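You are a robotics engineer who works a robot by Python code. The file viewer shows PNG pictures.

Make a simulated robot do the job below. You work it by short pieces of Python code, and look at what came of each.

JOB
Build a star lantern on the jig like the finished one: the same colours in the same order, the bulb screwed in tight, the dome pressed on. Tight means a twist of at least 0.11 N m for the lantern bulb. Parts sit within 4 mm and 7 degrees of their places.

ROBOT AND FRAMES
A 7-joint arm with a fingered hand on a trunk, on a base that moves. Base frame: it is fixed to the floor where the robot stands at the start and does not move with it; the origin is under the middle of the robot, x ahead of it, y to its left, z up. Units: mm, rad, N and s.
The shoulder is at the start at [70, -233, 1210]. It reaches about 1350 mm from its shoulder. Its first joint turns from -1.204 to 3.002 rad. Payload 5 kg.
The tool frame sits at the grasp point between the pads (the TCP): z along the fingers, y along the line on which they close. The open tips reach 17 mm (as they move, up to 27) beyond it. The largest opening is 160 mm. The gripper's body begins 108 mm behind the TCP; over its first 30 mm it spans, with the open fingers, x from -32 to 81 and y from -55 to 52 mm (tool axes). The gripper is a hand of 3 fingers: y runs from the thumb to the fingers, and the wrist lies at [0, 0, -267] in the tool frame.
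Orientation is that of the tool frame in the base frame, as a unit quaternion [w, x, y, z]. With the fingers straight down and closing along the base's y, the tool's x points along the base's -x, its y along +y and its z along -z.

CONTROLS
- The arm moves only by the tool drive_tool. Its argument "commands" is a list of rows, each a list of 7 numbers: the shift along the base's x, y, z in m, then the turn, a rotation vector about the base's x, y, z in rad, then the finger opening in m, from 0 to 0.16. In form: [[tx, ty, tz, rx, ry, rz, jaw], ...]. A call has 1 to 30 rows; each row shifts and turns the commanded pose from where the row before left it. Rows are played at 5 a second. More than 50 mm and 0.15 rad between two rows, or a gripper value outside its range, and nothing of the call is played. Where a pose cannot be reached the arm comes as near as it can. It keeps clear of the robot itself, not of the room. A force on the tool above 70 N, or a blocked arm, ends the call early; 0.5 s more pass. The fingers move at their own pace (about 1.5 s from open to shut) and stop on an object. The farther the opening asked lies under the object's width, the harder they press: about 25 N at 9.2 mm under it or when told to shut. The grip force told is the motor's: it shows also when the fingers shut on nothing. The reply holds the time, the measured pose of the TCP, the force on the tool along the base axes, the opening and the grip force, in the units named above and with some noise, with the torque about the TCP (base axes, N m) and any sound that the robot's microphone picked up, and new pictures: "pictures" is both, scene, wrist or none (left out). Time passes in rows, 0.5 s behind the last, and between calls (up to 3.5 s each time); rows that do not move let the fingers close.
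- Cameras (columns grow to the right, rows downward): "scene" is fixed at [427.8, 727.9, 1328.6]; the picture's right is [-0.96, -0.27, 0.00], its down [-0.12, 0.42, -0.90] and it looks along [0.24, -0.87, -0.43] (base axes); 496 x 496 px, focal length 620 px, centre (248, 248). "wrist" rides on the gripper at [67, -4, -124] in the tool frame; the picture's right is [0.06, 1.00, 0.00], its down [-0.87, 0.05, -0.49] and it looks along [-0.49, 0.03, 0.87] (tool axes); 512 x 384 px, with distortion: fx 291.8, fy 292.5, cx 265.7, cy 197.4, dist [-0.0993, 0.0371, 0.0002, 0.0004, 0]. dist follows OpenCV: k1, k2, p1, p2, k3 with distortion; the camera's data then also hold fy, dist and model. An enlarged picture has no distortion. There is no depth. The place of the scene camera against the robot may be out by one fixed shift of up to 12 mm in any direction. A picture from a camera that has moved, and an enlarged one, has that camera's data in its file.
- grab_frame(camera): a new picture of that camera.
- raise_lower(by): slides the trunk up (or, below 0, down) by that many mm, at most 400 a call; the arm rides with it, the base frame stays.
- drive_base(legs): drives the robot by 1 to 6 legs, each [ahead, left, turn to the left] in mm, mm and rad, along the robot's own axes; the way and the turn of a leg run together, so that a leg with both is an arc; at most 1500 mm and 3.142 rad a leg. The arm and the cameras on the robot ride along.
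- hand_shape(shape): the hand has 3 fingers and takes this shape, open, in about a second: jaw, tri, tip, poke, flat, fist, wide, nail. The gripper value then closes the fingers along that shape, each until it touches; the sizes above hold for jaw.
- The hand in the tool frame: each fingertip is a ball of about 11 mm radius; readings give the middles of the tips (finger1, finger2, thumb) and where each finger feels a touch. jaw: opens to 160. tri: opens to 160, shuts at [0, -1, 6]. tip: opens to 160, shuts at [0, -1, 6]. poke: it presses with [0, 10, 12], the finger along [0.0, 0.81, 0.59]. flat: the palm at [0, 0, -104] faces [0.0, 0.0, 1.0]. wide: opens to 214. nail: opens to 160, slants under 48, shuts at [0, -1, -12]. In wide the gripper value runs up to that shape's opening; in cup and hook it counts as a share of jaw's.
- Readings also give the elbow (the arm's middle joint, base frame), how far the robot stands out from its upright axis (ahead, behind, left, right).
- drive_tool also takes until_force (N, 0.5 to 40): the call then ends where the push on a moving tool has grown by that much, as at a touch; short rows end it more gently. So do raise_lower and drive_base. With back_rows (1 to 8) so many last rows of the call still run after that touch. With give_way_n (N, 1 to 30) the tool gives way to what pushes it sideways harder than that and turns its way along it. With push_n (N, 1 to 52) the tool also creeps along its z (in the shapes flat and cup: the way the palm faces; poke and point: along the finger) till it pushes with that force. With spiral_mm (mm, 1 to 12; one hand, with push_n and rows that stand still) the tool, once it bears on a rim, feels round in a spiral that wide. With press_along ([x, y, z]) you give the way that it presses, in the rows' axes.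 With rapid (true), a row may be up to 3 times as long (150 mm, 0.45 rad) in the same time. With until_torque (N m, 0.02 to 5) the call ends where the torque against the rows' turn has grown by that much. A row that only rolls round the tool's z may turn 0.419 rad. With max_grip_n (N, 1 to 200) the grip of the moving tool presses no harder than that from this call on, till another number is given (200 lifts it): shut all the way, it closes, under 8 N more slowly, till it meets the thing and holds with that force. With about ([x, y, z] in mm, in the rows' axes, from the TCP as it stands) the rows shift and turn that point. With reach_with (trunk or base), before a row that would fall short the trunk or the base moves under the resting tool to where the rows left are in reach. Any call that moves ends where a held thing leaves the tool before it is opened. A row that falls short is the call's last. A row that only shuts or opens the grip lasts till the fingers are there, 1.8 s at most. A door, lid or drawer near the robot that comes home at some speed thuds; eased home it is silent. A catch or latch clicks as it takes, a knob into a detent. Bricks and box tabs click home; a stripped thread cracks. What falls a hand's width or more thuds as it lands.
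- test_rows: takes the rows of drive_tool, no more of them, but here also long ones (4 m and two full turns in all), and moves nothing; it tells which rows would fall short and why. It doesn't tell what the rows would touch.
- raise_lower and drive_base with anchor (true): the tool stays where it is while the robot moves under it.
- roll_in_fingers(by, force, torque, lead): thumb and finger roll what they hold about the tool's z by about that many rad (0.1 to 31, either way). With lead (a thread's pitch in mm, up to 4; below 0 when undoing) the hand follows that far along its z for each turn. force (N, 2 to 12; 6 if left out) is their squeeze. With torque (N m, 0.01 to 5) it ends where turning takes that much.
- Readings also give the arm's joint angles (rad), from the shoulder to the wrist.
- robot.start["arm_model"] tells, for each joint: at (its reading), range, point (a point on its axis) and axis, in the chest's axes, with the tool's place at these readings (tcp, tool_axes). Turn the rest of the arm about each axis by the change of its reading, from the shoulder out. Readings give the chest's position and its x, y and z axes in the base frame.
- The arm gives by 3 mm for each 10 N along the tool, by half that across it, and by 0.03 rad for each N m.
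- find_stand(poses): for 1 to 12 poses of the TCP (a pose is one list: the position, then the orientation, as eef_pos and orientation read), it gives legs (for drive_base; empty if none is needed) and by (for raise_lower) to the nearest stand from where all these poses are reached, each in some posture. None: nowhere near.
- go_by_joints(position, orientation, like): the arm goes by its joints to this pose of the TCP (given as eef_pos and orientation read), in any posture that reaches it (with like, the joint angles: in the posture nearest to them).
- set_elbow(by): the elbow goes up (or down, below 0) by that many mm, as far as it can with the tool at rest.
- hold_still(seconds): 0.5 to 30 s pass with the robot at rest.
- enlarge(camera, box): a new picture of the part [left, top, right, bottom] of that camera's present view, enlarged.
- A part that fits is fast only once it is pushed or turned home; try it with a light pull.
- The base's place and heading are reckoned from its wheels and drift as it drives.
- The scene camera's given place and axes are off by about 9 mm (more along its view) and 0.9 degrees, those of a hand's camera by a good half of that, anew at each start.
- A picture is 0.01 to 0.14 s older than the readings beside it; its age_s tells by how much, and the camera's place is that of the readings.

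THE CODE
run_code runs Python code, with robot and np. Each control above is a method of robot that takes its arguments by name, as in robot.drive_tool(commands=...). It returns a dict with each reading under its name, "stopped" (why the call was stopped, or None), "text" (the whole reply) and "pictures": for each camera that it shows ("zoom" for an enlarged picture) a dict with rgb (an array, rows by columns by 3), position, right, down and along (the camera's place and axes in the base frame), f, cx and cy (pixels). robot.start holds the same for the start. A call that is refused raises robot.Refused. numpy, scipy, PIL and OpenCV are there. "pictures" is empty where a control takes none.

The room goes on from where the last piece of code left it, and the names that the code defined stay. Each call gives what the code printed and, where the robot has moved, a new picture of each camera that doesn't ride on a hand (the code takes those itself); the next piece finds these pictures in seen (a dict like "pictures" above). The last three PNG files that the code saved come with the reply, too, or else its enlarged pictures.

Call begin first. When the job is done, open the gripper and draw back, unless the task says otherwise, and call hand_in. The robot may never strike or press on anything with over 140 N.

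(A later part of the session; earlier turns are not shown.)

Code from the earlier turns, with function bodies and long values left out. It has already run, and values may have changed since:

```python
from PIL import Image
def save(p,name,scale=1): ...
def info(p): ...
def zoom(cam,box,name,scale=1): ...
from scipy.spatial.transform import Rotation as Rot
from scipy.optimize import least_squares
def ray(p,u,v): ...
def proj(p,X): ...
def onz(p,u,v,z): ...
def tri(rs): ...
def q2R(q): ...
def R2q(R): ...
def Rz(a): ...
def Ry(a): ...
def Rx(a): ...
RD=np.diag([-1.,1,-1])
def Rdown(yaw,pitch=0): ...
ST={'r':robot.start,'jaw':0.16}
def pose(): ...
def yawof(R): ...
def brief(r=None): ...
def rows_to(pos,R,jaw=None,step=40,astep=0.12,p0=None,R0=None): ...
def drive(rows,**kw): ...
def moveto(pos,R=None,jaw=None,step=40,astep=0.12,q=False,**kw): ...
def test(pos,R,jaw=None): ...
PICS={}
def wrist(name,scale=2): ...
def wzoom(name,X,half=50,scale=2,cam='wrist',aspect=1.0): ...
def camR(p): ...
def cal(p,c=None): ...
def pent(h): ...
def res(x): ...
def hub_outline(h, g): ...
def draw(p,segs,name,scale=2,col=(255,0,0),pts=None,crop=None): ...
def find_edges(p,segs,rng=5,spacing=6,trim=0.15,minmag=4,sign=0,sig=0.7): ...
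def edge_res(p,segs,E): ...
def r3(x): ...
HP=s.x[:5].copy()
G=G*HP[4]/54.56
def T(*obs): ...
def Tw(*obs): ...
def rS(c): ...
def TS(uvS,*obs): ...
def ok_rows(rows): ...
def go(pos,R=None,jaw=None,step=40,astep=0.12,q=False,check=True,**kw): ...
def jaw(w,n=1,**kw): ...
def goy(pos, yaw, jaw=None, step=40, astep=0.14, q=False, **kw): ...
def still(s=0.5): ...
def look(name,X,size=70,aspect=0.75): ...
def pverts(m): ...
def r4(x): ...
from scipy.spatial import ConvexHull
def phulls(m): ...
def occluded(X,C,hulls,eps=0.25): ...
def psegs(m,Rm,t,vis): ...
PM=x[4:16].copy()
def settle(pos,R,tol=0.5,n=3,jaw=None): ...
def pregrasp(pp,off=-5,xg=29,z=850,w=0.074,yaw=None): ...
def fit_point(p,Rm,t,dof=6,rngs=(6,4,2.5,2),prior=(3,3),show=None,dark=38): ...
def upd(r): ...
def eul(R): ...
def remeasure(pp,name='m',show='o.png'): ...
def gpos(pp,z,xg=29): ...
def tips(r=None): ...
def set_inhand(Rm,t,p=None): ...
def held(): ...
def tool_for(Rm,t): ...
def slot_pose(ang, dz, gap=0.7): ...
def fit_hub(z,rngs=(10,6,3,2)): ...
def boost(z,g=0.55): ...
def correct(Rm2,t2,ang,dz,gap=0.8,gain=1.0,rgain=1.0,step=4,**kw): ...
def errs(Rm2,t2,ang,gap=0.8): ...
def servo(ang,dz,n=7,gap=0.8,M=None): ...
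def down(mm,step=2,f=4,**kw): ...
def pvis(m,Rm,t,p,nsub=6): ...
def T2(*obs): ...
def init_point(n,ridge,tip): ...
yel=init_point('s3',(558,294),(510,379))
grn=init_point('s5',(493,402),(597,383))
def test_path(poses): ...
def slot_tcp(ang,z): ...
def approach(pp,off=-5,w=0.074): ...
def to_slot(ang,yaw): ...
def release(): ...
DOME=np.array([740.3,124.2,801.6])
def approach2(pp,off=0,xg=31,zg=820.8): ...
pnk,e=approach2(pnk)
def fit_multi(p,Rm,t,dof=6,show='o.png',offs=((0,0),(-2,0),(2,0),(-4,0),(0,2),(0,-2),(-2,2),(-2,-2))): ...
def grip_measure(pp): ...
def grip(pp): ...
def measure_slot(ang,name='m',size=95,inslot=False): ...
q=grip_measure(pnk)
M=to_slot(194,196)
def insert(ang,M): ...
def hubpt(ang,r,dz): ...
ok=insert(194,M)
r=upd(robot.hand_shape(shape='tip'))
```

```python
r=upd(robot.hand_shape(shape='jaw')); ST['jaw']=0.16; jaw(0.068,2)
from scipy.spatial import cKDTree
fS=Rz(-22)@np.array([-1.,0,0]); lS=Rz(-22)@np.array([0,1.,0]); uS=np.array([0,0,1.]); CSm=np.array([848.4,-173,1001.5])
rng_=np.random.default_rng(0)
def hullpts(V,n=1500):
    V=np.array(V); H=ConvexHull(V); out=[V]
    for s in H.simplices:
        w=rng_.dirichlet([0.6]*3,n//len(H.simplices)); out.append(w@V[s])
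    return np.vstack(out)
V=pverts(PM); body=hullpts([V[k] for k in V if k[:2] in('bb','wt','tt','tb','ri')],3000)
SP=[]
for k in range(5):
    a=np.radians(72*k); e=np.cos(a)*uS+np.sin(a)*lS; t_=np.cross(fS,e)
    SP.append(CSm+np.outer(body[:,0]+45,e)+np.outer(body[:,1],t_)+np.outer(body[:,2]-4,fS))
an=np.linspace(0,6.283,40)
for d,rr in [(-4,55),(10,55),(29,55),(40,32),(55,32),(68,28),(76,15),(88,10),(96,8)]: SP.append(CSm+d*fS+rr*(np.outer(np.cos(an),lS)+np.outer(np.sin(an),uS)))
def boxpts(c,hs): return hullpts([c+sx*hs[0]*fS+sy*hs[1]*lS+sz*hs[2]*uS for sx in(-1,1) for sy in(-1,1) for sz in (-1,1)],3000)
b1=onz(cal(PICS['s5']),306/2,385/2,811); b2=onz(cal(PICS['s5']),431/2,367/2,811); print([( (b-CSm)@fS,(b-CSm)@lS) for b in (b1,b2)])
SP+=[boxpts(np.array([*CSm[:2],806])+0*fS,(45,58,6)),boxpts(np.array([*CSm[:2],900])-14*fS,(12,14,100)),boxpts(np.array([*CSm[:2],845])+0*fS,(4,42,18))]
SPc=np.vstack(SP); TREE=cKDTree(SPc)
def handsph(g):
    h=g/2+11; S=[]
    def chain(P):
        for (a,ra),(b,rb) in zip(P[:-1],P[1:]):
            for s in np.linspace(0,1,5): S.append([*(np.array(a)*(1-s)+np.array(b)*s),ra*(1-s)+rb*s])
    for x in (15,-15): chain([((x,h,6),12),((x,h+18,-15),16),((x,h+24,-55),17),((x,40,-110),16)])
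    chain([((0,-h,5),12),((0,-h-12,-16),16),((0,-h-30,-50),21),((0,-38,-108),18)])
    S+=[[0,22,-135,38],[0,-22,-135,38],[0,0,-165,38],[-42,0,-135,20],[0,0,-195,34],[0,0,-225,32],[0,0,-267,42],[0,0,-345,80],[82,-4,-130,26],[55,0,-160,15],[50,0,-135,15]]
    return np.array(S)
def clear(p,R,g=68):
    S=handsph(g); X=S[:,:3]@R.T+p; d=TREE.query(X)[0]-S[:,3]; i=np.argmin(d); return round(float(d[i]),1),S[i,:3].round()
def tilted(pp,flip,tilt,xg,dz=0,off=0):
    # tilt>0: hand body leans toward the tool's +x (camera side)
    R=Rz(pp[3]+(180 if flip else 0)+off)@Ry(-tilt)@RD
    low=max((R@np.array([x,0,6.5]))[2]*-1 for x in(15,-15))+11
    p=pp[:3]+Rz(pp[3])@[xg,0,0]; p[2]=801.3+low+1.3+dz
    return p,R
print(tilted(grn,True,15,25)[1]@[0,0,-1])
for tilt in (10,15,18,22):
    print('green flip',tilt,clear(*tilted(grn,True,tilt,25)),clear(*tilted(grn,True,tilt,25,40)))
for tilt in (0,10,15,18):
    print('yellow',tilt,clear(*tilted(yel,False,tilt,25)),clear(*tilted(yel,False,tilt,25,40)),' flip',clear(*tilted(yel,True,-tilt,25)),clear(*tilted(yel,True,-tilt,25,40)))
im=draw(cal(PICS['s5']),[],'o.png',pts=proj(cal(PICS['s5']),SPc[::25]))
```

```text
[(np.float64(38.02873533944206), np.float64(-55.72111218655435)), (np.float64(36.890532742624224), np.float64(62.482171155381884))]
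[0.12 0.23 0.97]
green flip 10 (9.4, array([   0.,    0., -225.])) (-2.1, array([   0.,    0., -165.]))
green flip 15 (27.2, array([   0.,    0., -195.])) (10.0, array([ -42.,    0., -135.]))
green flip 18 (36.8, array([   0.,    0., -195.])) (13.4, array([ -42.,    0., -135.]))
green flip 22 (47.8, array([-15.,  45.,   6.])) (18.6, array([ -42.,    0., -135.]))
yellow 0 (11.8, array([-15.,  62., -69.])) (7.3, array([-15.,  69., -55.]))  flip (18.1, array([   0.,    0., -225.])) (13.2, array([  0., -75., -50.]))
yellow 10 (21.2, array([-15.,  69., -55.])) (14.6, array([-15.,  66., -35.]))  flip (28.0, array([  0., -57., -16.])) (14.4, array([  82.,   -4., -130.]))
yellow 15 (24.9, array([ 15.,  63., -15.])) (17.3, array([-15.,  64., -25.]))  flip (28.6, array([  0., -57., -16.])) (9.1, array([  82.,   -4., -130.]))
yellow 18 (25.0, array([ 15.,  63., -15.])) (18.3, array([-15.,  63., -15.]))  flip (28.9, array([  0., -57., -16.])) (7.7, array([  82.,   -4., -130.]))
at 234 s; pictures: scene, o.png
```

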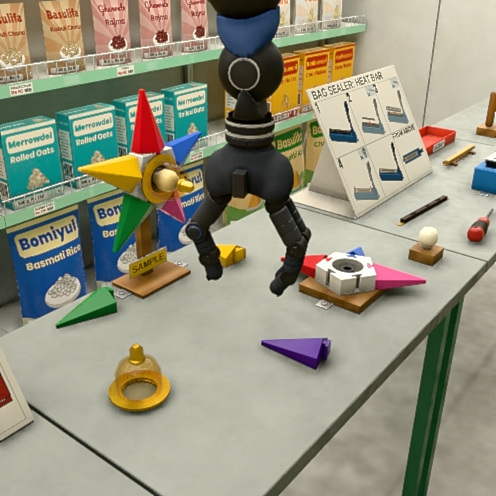

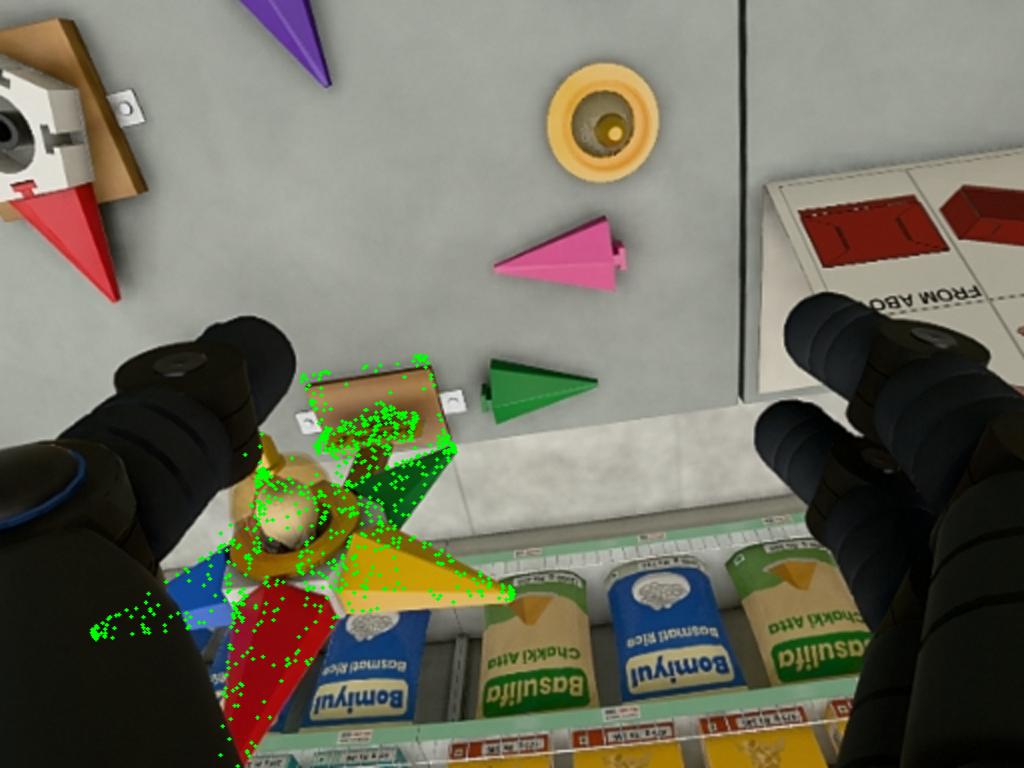

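```python
jaw(0.13,1)
goy([760,40,1050],45); still(); wrist('g1')
goy([800,60,1120],70); still(); wrist('g2')
```

```text
t 237.2 pos [761.2, 41.1, 1049.9] ypr [45.03  0.3  -0.12] F [0.0, -0.3, 0.2] T [-0.05, -0.01, 0.01] gap 128.8 grip 0.0 stop None
t 238.9 pos [800.0, 59.0, 1121.2] ypr [70.37  0.12  0.23] F [0.1, 0.2, 0.1] T [-0.01, 0.0, 0.03] gap 128.8 grip 0.1 stop None
at 239 s; pictures: scene, g1.png, g2.png
```

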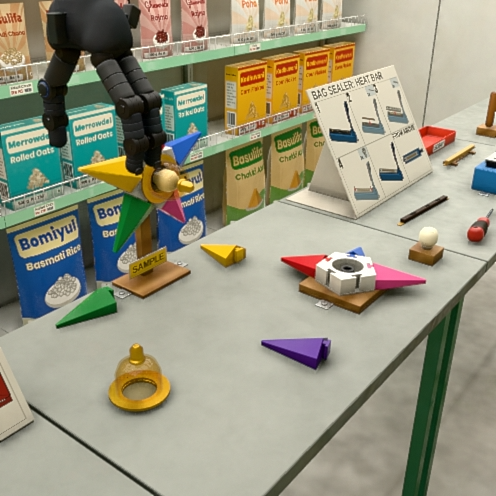

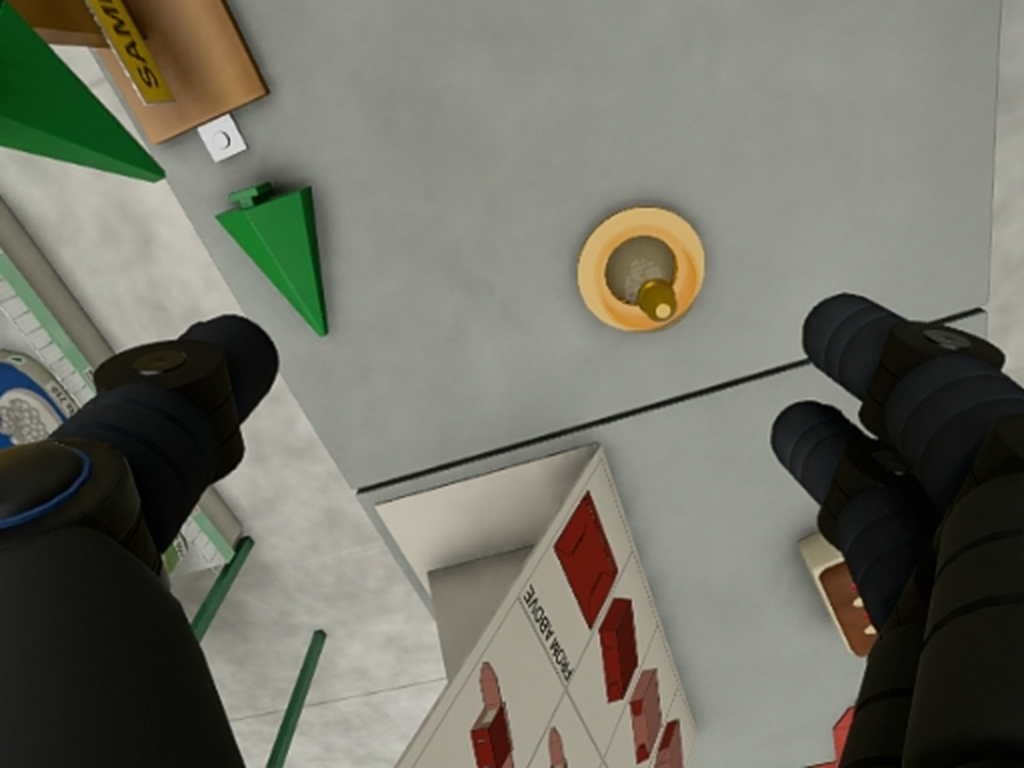

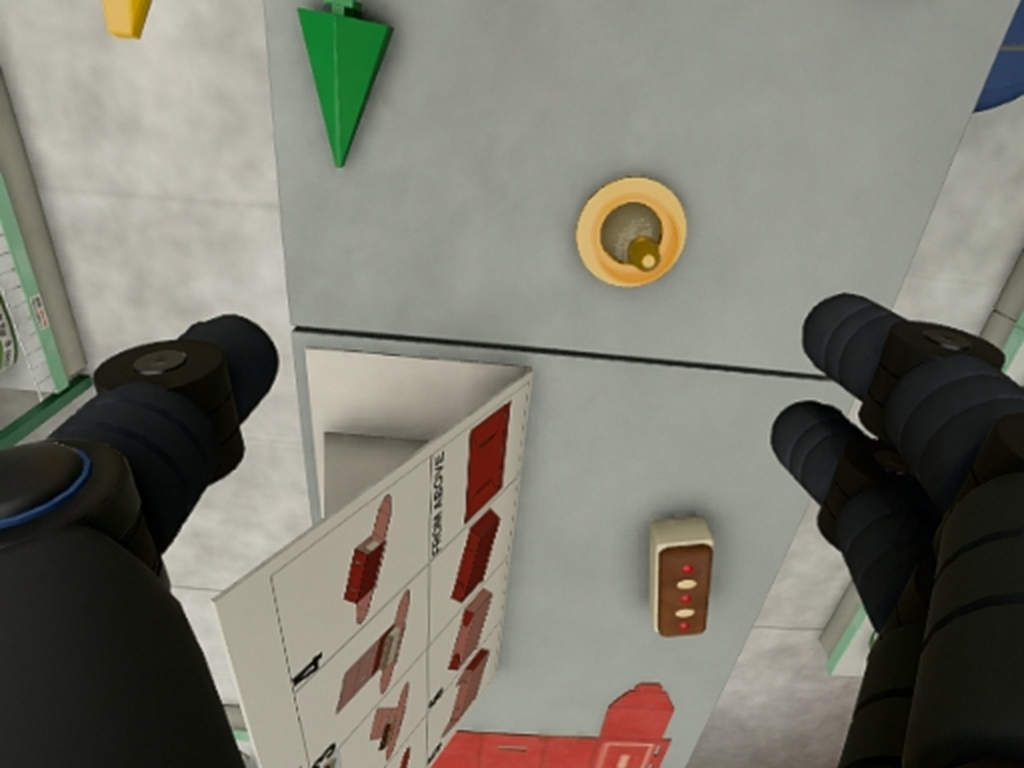

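```python
sg0=T2(('g1',598,445),('g2',531,369),('s5',765,187))[0]; o,d=ray(cal(PICS['g2']),214/2,600/2); sg1=o+d*((sg0-o)@lS/(d@lS)); print(sg0,sg1,[((b-CSm)@fS,(b-CSm)@lS) for b in (sg0,sg1)])
grn=init_point('g1',(246,209),(325,335))
SIGN=np.array([sg0+(sg1-sg0)*a+lS*b for a in np.linspace(0,1,60) for b in np.linspace(0,250,30)]+[sg0-fS*a+lS*b for a in np.linspace(0,190,30) for b in np.linspace(0,100,15)])
DOMEP=np.vstack([DOME+[0,0,h]+rr*np.stack([np.cos(an),np.sin(an),0*an],1) for h,rr in [(7,42),(20,31),(35,30),(48,18),(60,9),(71,5)]])
TREE=cKDTree(np.vstack([SPc,SIGN,DOMEP]))
from scipy.spatial.transform import Slerp
def check_path(P,g=68,start=None):
    p0,R0=start or pose(); rows=[]
    for p,R in P:
        sl=Slerp([0,1],Rot.from_matrix([R0,R])); c=min((clear(p0+(np.array(p)-p0)*s,sl(s).as_matrix(),g) for s in np.linspace(0,1,25)),key=lambda x:x[0])
        print(np.round(p),'min clear',c); rows.append(list((np.array(p)-p0)/1000)+list(Rot.from_matrix(R@R0.T).as_rotvec())+[g/1000]); p0,R0=np.array(p,float),R
    if start is None: print(ok_rows(rows)[1].split('\n')[0])
pg,Rg=tilted(grn,True,18,25); eg=Rz(grn[3])@np.array([1.,0,0])
PATH=[([740,30,980],Rdown(70)),([740,30,970],Rdown(160)),([760,20,950],Rdown(242)),(pg+45*eg+[0,0,70]+70*fS,Rg),(pg+40*eg+[0,0,45],Rg),(pg+20*eg+[0,0,12],Rg),(pg,Rg)]
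check_path(PATH)
```

```text
[844.03 212.03 807.42] [ 981.84  156.35 1065.52] [(np.float64(148.28305566882912), np.float64(355.35492471925886)), (np.float64(-0.34702477139997207), np.float64(355.3549247192589))]
g1 [886.86 -68.13 801.6 ] 62.24676646801419 (45, 0.1, 0.84) 94.57483251009883
[740  30 980] min clear (73.2, array([  0., -75., -50.]))
[740  30 970] min clear (77.7, array([  0., -75., -50.]))
[760  20 950] min clear (63.7, array([-15.,  69., -55.]))
[855.  20. 894.] min clear (32.1, array([  82.,   -4., -130.]))
[917. -11. 869.] min clear (31.0, array([  82.,   -4., -130.]))
[908. -28. 836.] min clear (34.3, array([ -42.,    0., -135.]))
[899. -46. 824.] min clear (36.3, array([   0.,    0., -195.]))
would fall short: row 5, 6, 7 (row 5: joint 3, 7 at its end (1 is at the shoulder); short by 51.0 mm and 0.017 rad; another posture of the arm reaches the last pose; with reach_with the robot looks for a place from which the rows are in reach)
at 239 s; pictures: scene
```

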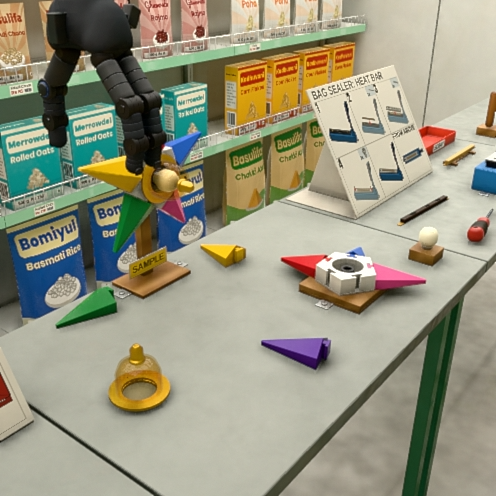

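```python
PATH2=[([740,30,980],Rdown(70)),([740,30,970],Rdown(-20)),([760,20,950],Rdown(-80)),([780,20,950],Rdown(-118))]+PATH[3:]
check_path(PATH2)
print(ST['r']['text'])
AM=robot.start['arm_model']
def fk(q):
    R=np.eye(3); t=np.zeros(3); pts=[]
    for i in range(7):
        a=np.array(AM['axis'][i]); p=np.array(AM['point'][i]); pts.append(R@p+t)
        Ri=Rot.from_rotvec(a/np.linalg.norm(a)*(q[i]-AM['at'][i])).as_matrix(); t=t+R@(p-Ri@p); R=R@Ri
    return R@np.array(AM['tcp'])+t,R@np.array(AM['tool_axes']).T,np.array(pts)
q=ST['r']['joint angles']; print(fk(q)[0]+ST['r']['chest position'],pose()[0],yawof(fk(q)[1]))
lo,hi=np.array(AM['range']).T
def ik(p,R,q0,ch):
    def f(q):
        a,b,_=fk(q); return np.concatenate([a+ch-p,Rot.from_matrix(b@R.T).as_rotvec()*500,(q-q0)*0.5])
    s=least_squares(f,np.clip(q0,lo+0.06,hi-0.06),bounds=(lo+0.05,hi-0.05)); return s.x,np.linalg.norm(s.fun[:6])
for cz in (1437,1330,1210):
    for q0 in ([1.8,0.3,-2.1,1.6,-1.0,0.2,-2.8],[1.8,0.3,-2.1,1.6,-1.0,0.2,2.8]):
        x,e=ik(pg,Rg,np.array(q0),np.array([6,-2,cz])); print(cz,x,round(e,1),fk(x)[2][3]+[6,-2,cz])
```

```text
[740  30 980] min clear (73.2, array([  0., -75., -50.]))
[740  30 970] min clear (67.6, array([  0., -75., -50.]))
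[760  20 950] min clear (81.8, array([  0., -75., -50.]))
[780  20 950] min clear (51.1, array([-15.,  69., -55.]))
[855.  20. 894.] min clear (32.1, array([  82.,   -4., -130.]))
[917. -11. 869.] min clear (31.0, array([  82.,   -4., -130.]))
[908. -28. 836.] min clear (34.3, array([ -42.,    0., -135.]))
[899. -46. 824.] min clear (36.3, array([   0.,    0., -195.]))
would fall short: row 4, 5 (row 4: joint 5, 7 at its end (1 is at the shoulder); short by 6.0 mm and 0.279 rad; another posture of the arm reaches the last pose; with reach_with the robot looks for a place from which the rows are in reach)
t: 239.4
eef_pos: [800.1, 60.5, 1121.2]
orientation: [0.0, -0.574, 0.819, 0.001]
force: [-0.5, 0.2, -0.1]
mean force: [-0.23, 0.53, 0.3]
torque: [0.01, 0.02, 0.02]
finger_gap: 128.8
grip_force: 0.1
shape: jaw
fingertips: [[15.6, 75.1, 7.1], [-14.9, 75.8, 7.0], [-0.5, -76.7, 5.1]]
joint angles: [1.918, 0.185, -2.004, 1.569, -1.204, 0.339, 0.148]
elbow: [600.0, -304.7, 1610.3]
trunk travel left (down, up): [-827.0, 113.0]
robot x, y, heading: [-0.5, 2.0, -0.0]
stands out: [895.0, 280.0, 280.0, 394.0]
chest position: [7.5, -2.3, 1435.5]
chest axes: [[1.0, 0.0001, -0.0052], [0.0, 1.0, 0.0019], [0.0052, -0.0019, 1.0]]
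[ 799.09   60.15 1127.98] [ 800.1   60.5 1121.2] [70.18 -0.11 -0.34]
1437 [ 1.64 -0.08 -2.52  1.11 -1.    0.47 -2.95] 53.1 [ 630.45 -168.1  1448.41]
1437 [ 1.48 -0.1  -2.33  0.76 -1.29  0.41  2.95] 0.0 [ 623.51 -151.03 1365.45]
1330 [ 1.79 -0.07 -2.52  1.2  -1.02  0.56 -2.95] 42.3 [ 623.18 -172.82 1424.54]
1330 [ 1.6  -0.03 -2.19  0.91 -1.42  0.36  2.95] 0.0 [ 632.66 -189.06 1329.7 ]
1210 [ 1.96 -0.06 -2.52  1.29 -1.03  0.66 -2.95] 41.5 [ 600.2  -176.68 1395.41]
1210 [ 1.79 -0.04 -2.3   0.99 -1.42  0.56  2.95] 9.5 [ 623.02 -182.32 1311.09]
at 239 s; pictures: scene
```

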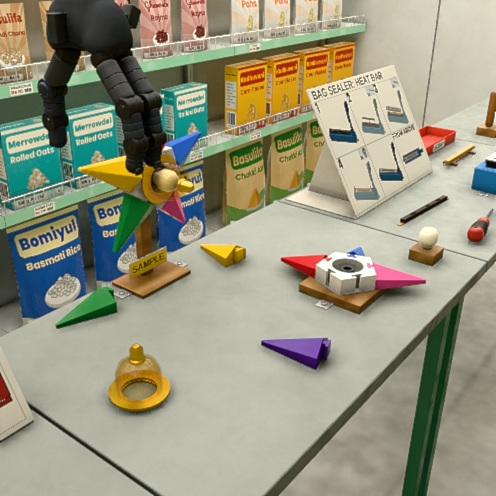

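```python
for off in (8,12,16):
    print('off',off)
    pg,Rg=tilted(grn,True,18,25,off=off)
    PATH2=[([740,30,980],Rdown(70)),([740,30,970],Rdown(-20)),([780,20,950],Rdown(-75)),(pg+45*eg+[0,0,70]+70*fS,Rg),(pg+40*eg+[0,0,45],Rg),(pg+20*eg+[0,0,12],Rg),(pg,Rg)]
    check_path(PATH2)
```

```text
off 8
[740  30 980] min clear (73.2, array([  0., -75., -50.]))
[740  30 970] min clear (67.6, array([  0., -75., -50.]))
[780  20 950] min clear (73.0, array([-15.,  62., -69.]))
[855.  20. 894.] min clear (37.3, array([  82.,   -4., -130.]))
[917. -11. 869.] min clear (32.0, array([  82.,   -4., -130.]))
[908. -28. 836.] min clear (34.3, array([ -42.,    0., -135.]))
[899. -46. 824.] min clear (36.6, array([   0.,    0., -195.]))
every row is in reach
off 12
[740  30 980] min clear (73.2, array([  0., -75., -50.]))
[740  30 970] min clear (67.6, array([  0., -75., -50.]))
[780  20 950] min clear (73.0, array([-15.,  62., -69.]))
[855.  20. 894.] min clear (41.6, array([  82.,   -4., -130.]))
[917. -11. 869.] min clear (32.9, array([ -42.,    0., -135.]))
[908. -28. 836.] min clear (34.3, array([ -42.,    0., -135.]))
[899. -46. 824.] min clear (36.4, array([   0.,    0., -195.]))
every row is in reach
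off 16
[740  30 980] min clear (73.2, array([  0., -75., -50.]))
[740  30 970] min clear (67.6, array([  0., -75., -50.]))
[780  20 950] min clear (73.0, array([-15.,  62., -69.]))
[855.  20. 894.] min clear (46.8, array([  82.,   -4., -130.]))
[917. -11. 869.] min clear (32.9, array([ -42.,    0., -135.]))
[908. -28. 836.] min clear (34.3, array([ -42.,    0., -135.]))
[899. -46. 824.] min clear (36.3, array([   0.,    0., -195.]))
every row is in reach
at 239 s; pictures: scene
```

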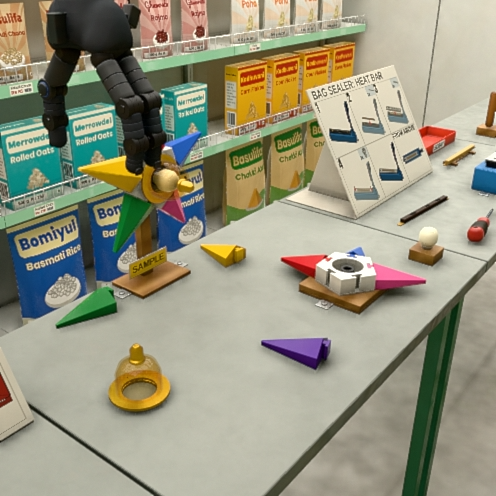

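```python
def armclear():
    r=ST['r']; P=fk(r['joint angles'])[2]+r['chest position']; X=np.vstack([np.linspace(P[i],P[i+1],20) for i in (2,3,4)])
    return round(float(TREE.query(X)[0].min()-65),1)
def stat(): print('   hand clear',clear(*pose(),ST['r']['finger_gap']),'arm clear',armclear(),ST['r']['joint angles'])
pg,Rg=tilted(grn,True,18,25,off=10)
goy([740,30,980],70,jaw=0.068); goy([740,30,970],-20); goy([780,20,950],-75); stat()
go(pg+45*eg+[0,0,70]+70*fS,Rg,step=15,astep=0.08); stat()
r=go(pg+40*eg+[0,0,45],Rg,step=5,until_force=3); stat()
grn=remeasure(grn); wrist('w')
zoom('scene',[0,120,240,360],'z1.png',2);
```

```text
t 240.6 pos [739.5, 28.8, 979.4] ypr [70.05  0.03  0.16] F [-1.0, 0.1, 1.1] T [0.02, 0.03, -0.02] gap 76.9 grip 3.3 stop None
t 244.2 pos [740.6, 31.5, 969.5] ypr [-20.15   0.07  -0.25] F [0.4, 0.1, -0.4] T [0.01, 0.02, -0.01] gap 68.0 grip 0.0 stop None
t 246.1 pos [778.8, 20.0, 950.9] ypr [-74.89   0.14   0.18] F [-0.3, 1.0, -1.0] T [0.02, -0.02, 0.01] gap 68.0 grip 0.1 stop None
   hand clear (73.5, array([-15.,  62., -69.])) arm clear 153.7 [1.604, 0.279, -1.892, 1.574, -1.258, 0.024, 2.602]
t 248.9 pos [855.9, 19.5, 894.5] ypr [-107.68  -17.87   -0.1 ] F [-0.2, -0.7, 0.1] T [-0.01, 0.0, -0.04] gap 68.0 grip 0.2 stop None
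   hand clear (38.9, array([  82.,   -4., -130.])) arm clear 84.4 [1.595, -0.054, -2.138, 1.049, -1.396, 0.248, 2.965]
t 253.0 pos [916.1, -9.6, 867.0] ypr [-107.79  -18.2    -0.03] F [0.3, 0.2, 0.3] T [-0.04, -0.01, -0.01] gap 68.0 grip 0.0 stop None
   hand clear (36.6, array([ -42.,    0., -135.])) arm clear 51.3 [1.529, -0.122, -2.213, 0.759, -1.391, 0.309, 2.77]
point [884.89 -68.85 801.6 ] 62.2 (133, 0.17, 0.78)
at 254 s; pictures: scene, o.png, w.png, z1.png
```

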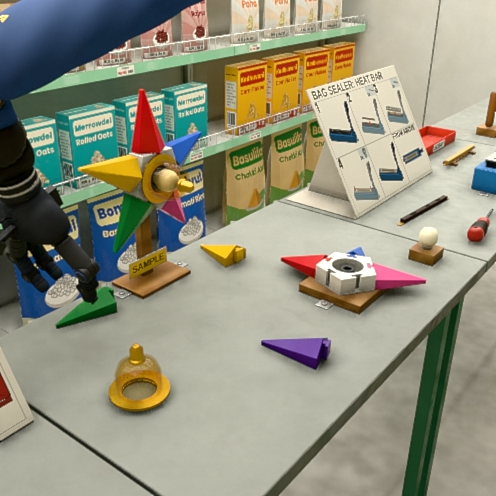

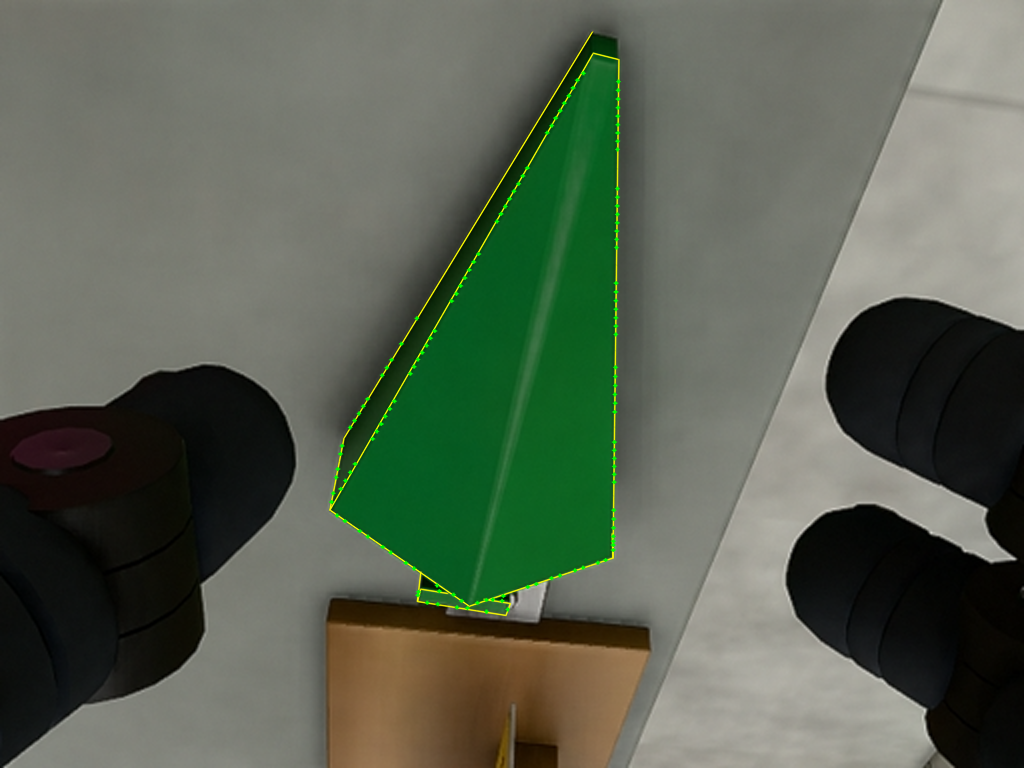

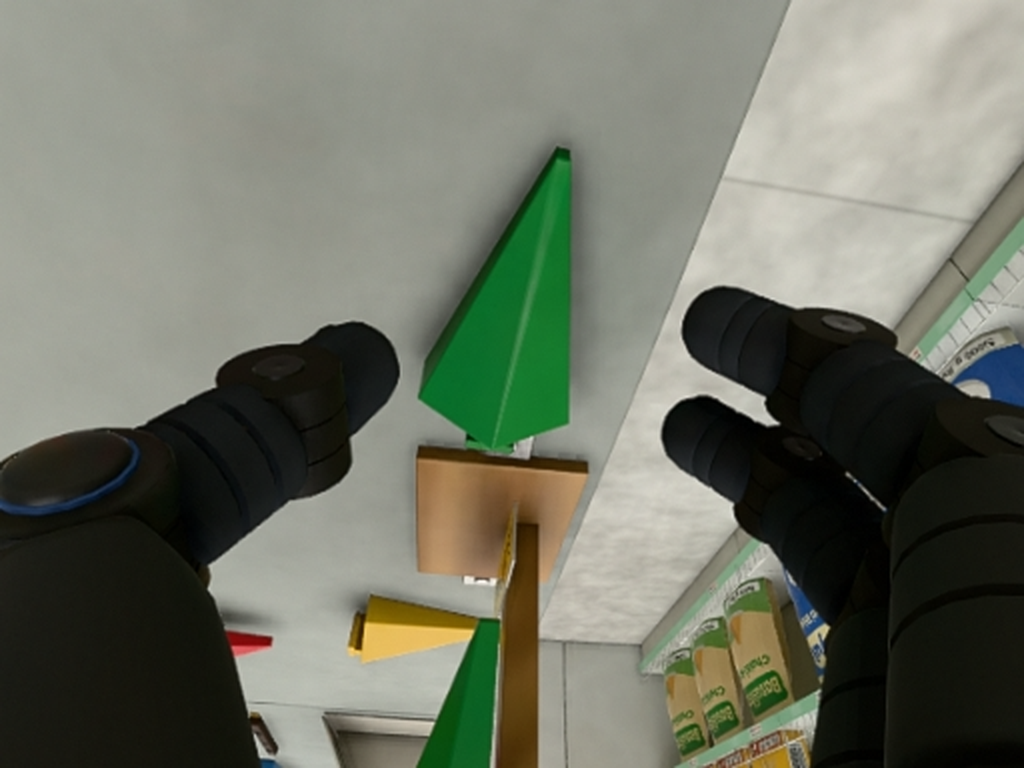

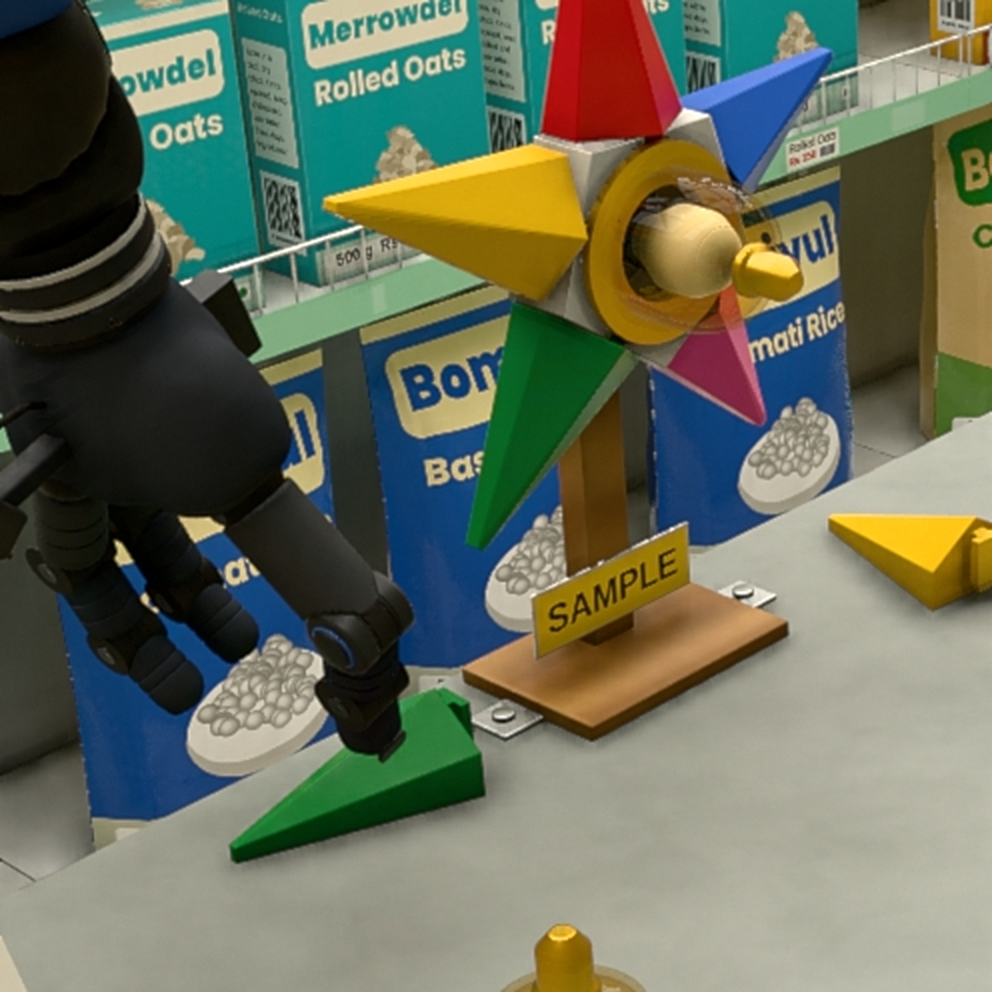

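```python
pg,Rg=tilted(grn,True,18,25,off=10)
r=go(pg+20*eg+[0,0,14],Rg,step=4,until_force=3); stat()
assert not r['stopped'] and armclear()>20
grn=remeasure(grn); pg,Rg=tilted(grn,True,18,25,off=10)
r=go(pg+[0,0,0.7],Rg,step=3,until_force=3); stat(); tips()
grn=remeasure(grn); p,R=pose(); print('TCP in point frame',Rz(grn[3]).T@(p-grn[:3]),'planned z',pg[2])
zoom('scene',[0,120,240,360],'z1.png',2);
```

```text
t 256.0 pos [906.5, -29.5, 839.7] ypr [-107.79  -18.2    -0.03] F [0.2, 0.5, 0.2] T [0.01, -0.01, 0.02] gap 68.0 grip 0.1 stop None
   hand clear (44.1, array([ -42.,    0., -135.])) arm clear 52.1 [1.518, -0.082, -2.227, 0.826, -1.347, 0.286, 2.808]
point [885.47 -69.22 801.6 ] 62.18 (121, 0.19, 0.79)
t 259.0 pos [896.3, -47.5, 824.2] ypr [-107.64  -17.83   -0.36] F [-0.5, -1.0, -1.0] T [-0.03, -0.01, -0.04] gap 68.0 grip 0.1 stop None
   hand clear (34.2, array([   0.,    0., -195.])) arm clear 25.8 [1.511, -0.035, -2.211, 0.887, -1.328, 0.251, 2.827]
gap 68.0 grip 0.1 tips [[14.7, 43.7, 5.6], [-15.6, 43.4, 5.6], [0.2, -46.2, 5.0]] touch None F [-0.5, -1.0, -1.0] T [-0.03, -0.01, -0.04] pos [896.3, -47.5, 824.2]
point [886.08 -67.54 801.6 ] 62.38 (156, 0.34, 0.78)
TCP in point frame [22.49  0.23 22.5 ] planned z 824.4171222715427
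at 259 s; pictures: scene, m.png, o.png, z1.png
```

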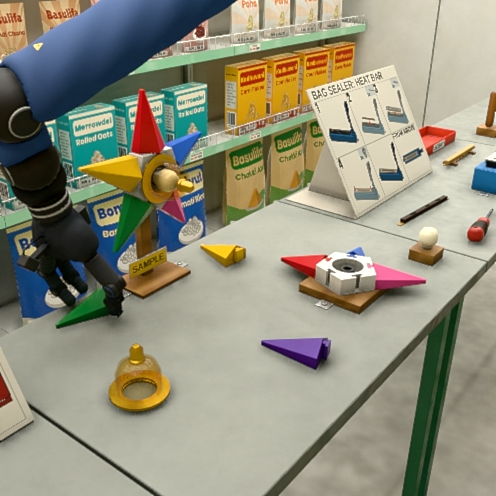

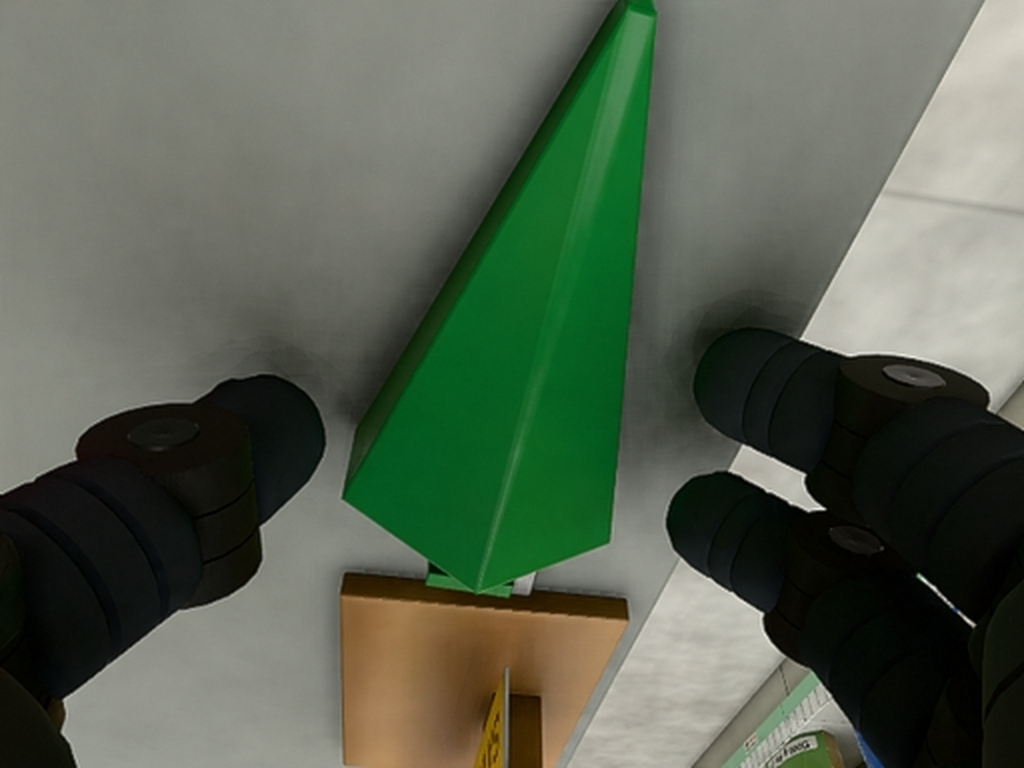

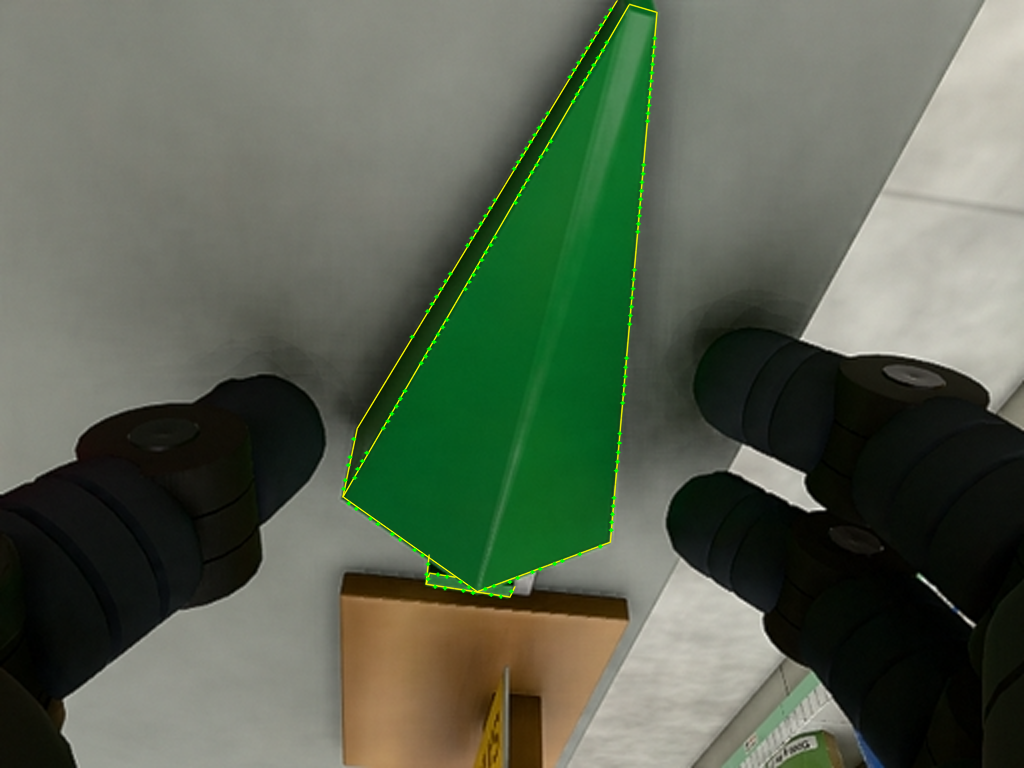

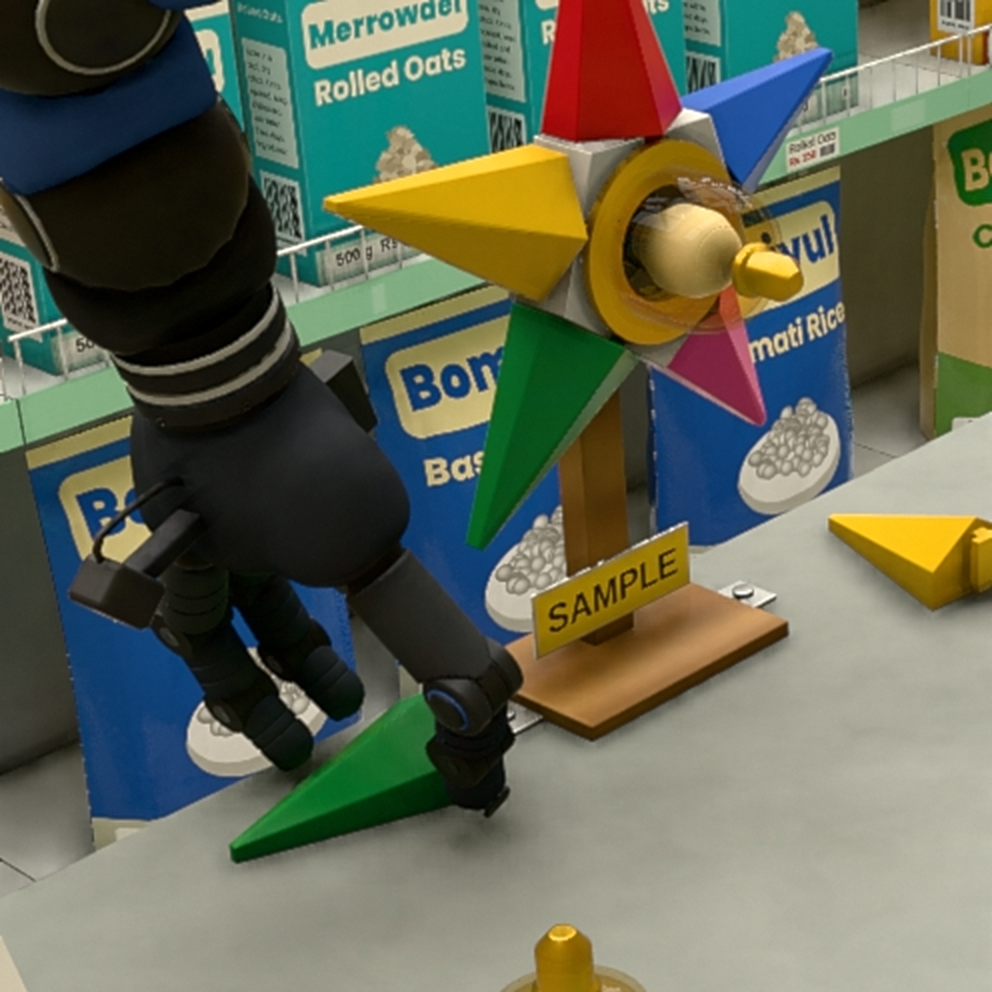

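```python
go(pose()[0]+3*eg+[0,0,-0.3],step=3,until_force=3)
jaw(0.056,2); jaw(0.0,4,max_grip_n=6); tips()
q=grip_measure(grn)
zoom('scene',[30,240,170,380],'z1.png',2);
```

```text
t 260.3 pos [896.9, -43.4, 824.6] ypr [-107.64  -17.83   -0.36] F [0.2, 0.1, 0.5] T [0.0, 0.01, 0.04] gap 68.1 grip 0.1 stop None
gap 40.4 grip 6.3 tips [[14.9, 30.0, 6.2], [-15.2, 31.1, 5.8], [-0.4, -31.1, 4.1]] touch [[14.0, 21.1, 6.3], [-15.8, 24.0, 12.3], [-3.1, -21.8, 9.3]] F [-0.4, 0.0, 0.5] T [-0.03, 0.0, 0.03] pos [897.0, -43.8, 824.8]
[887.53 -70.55 801.68] [64.4  -1.02  0.71] (112, 0.1, 0.93)
in hand [-19.92  -0.72  30.7 ] [-171.72  -18.72   -2.89]
at 264 s; pictures: scene, m.png, o.png, z1.png
```

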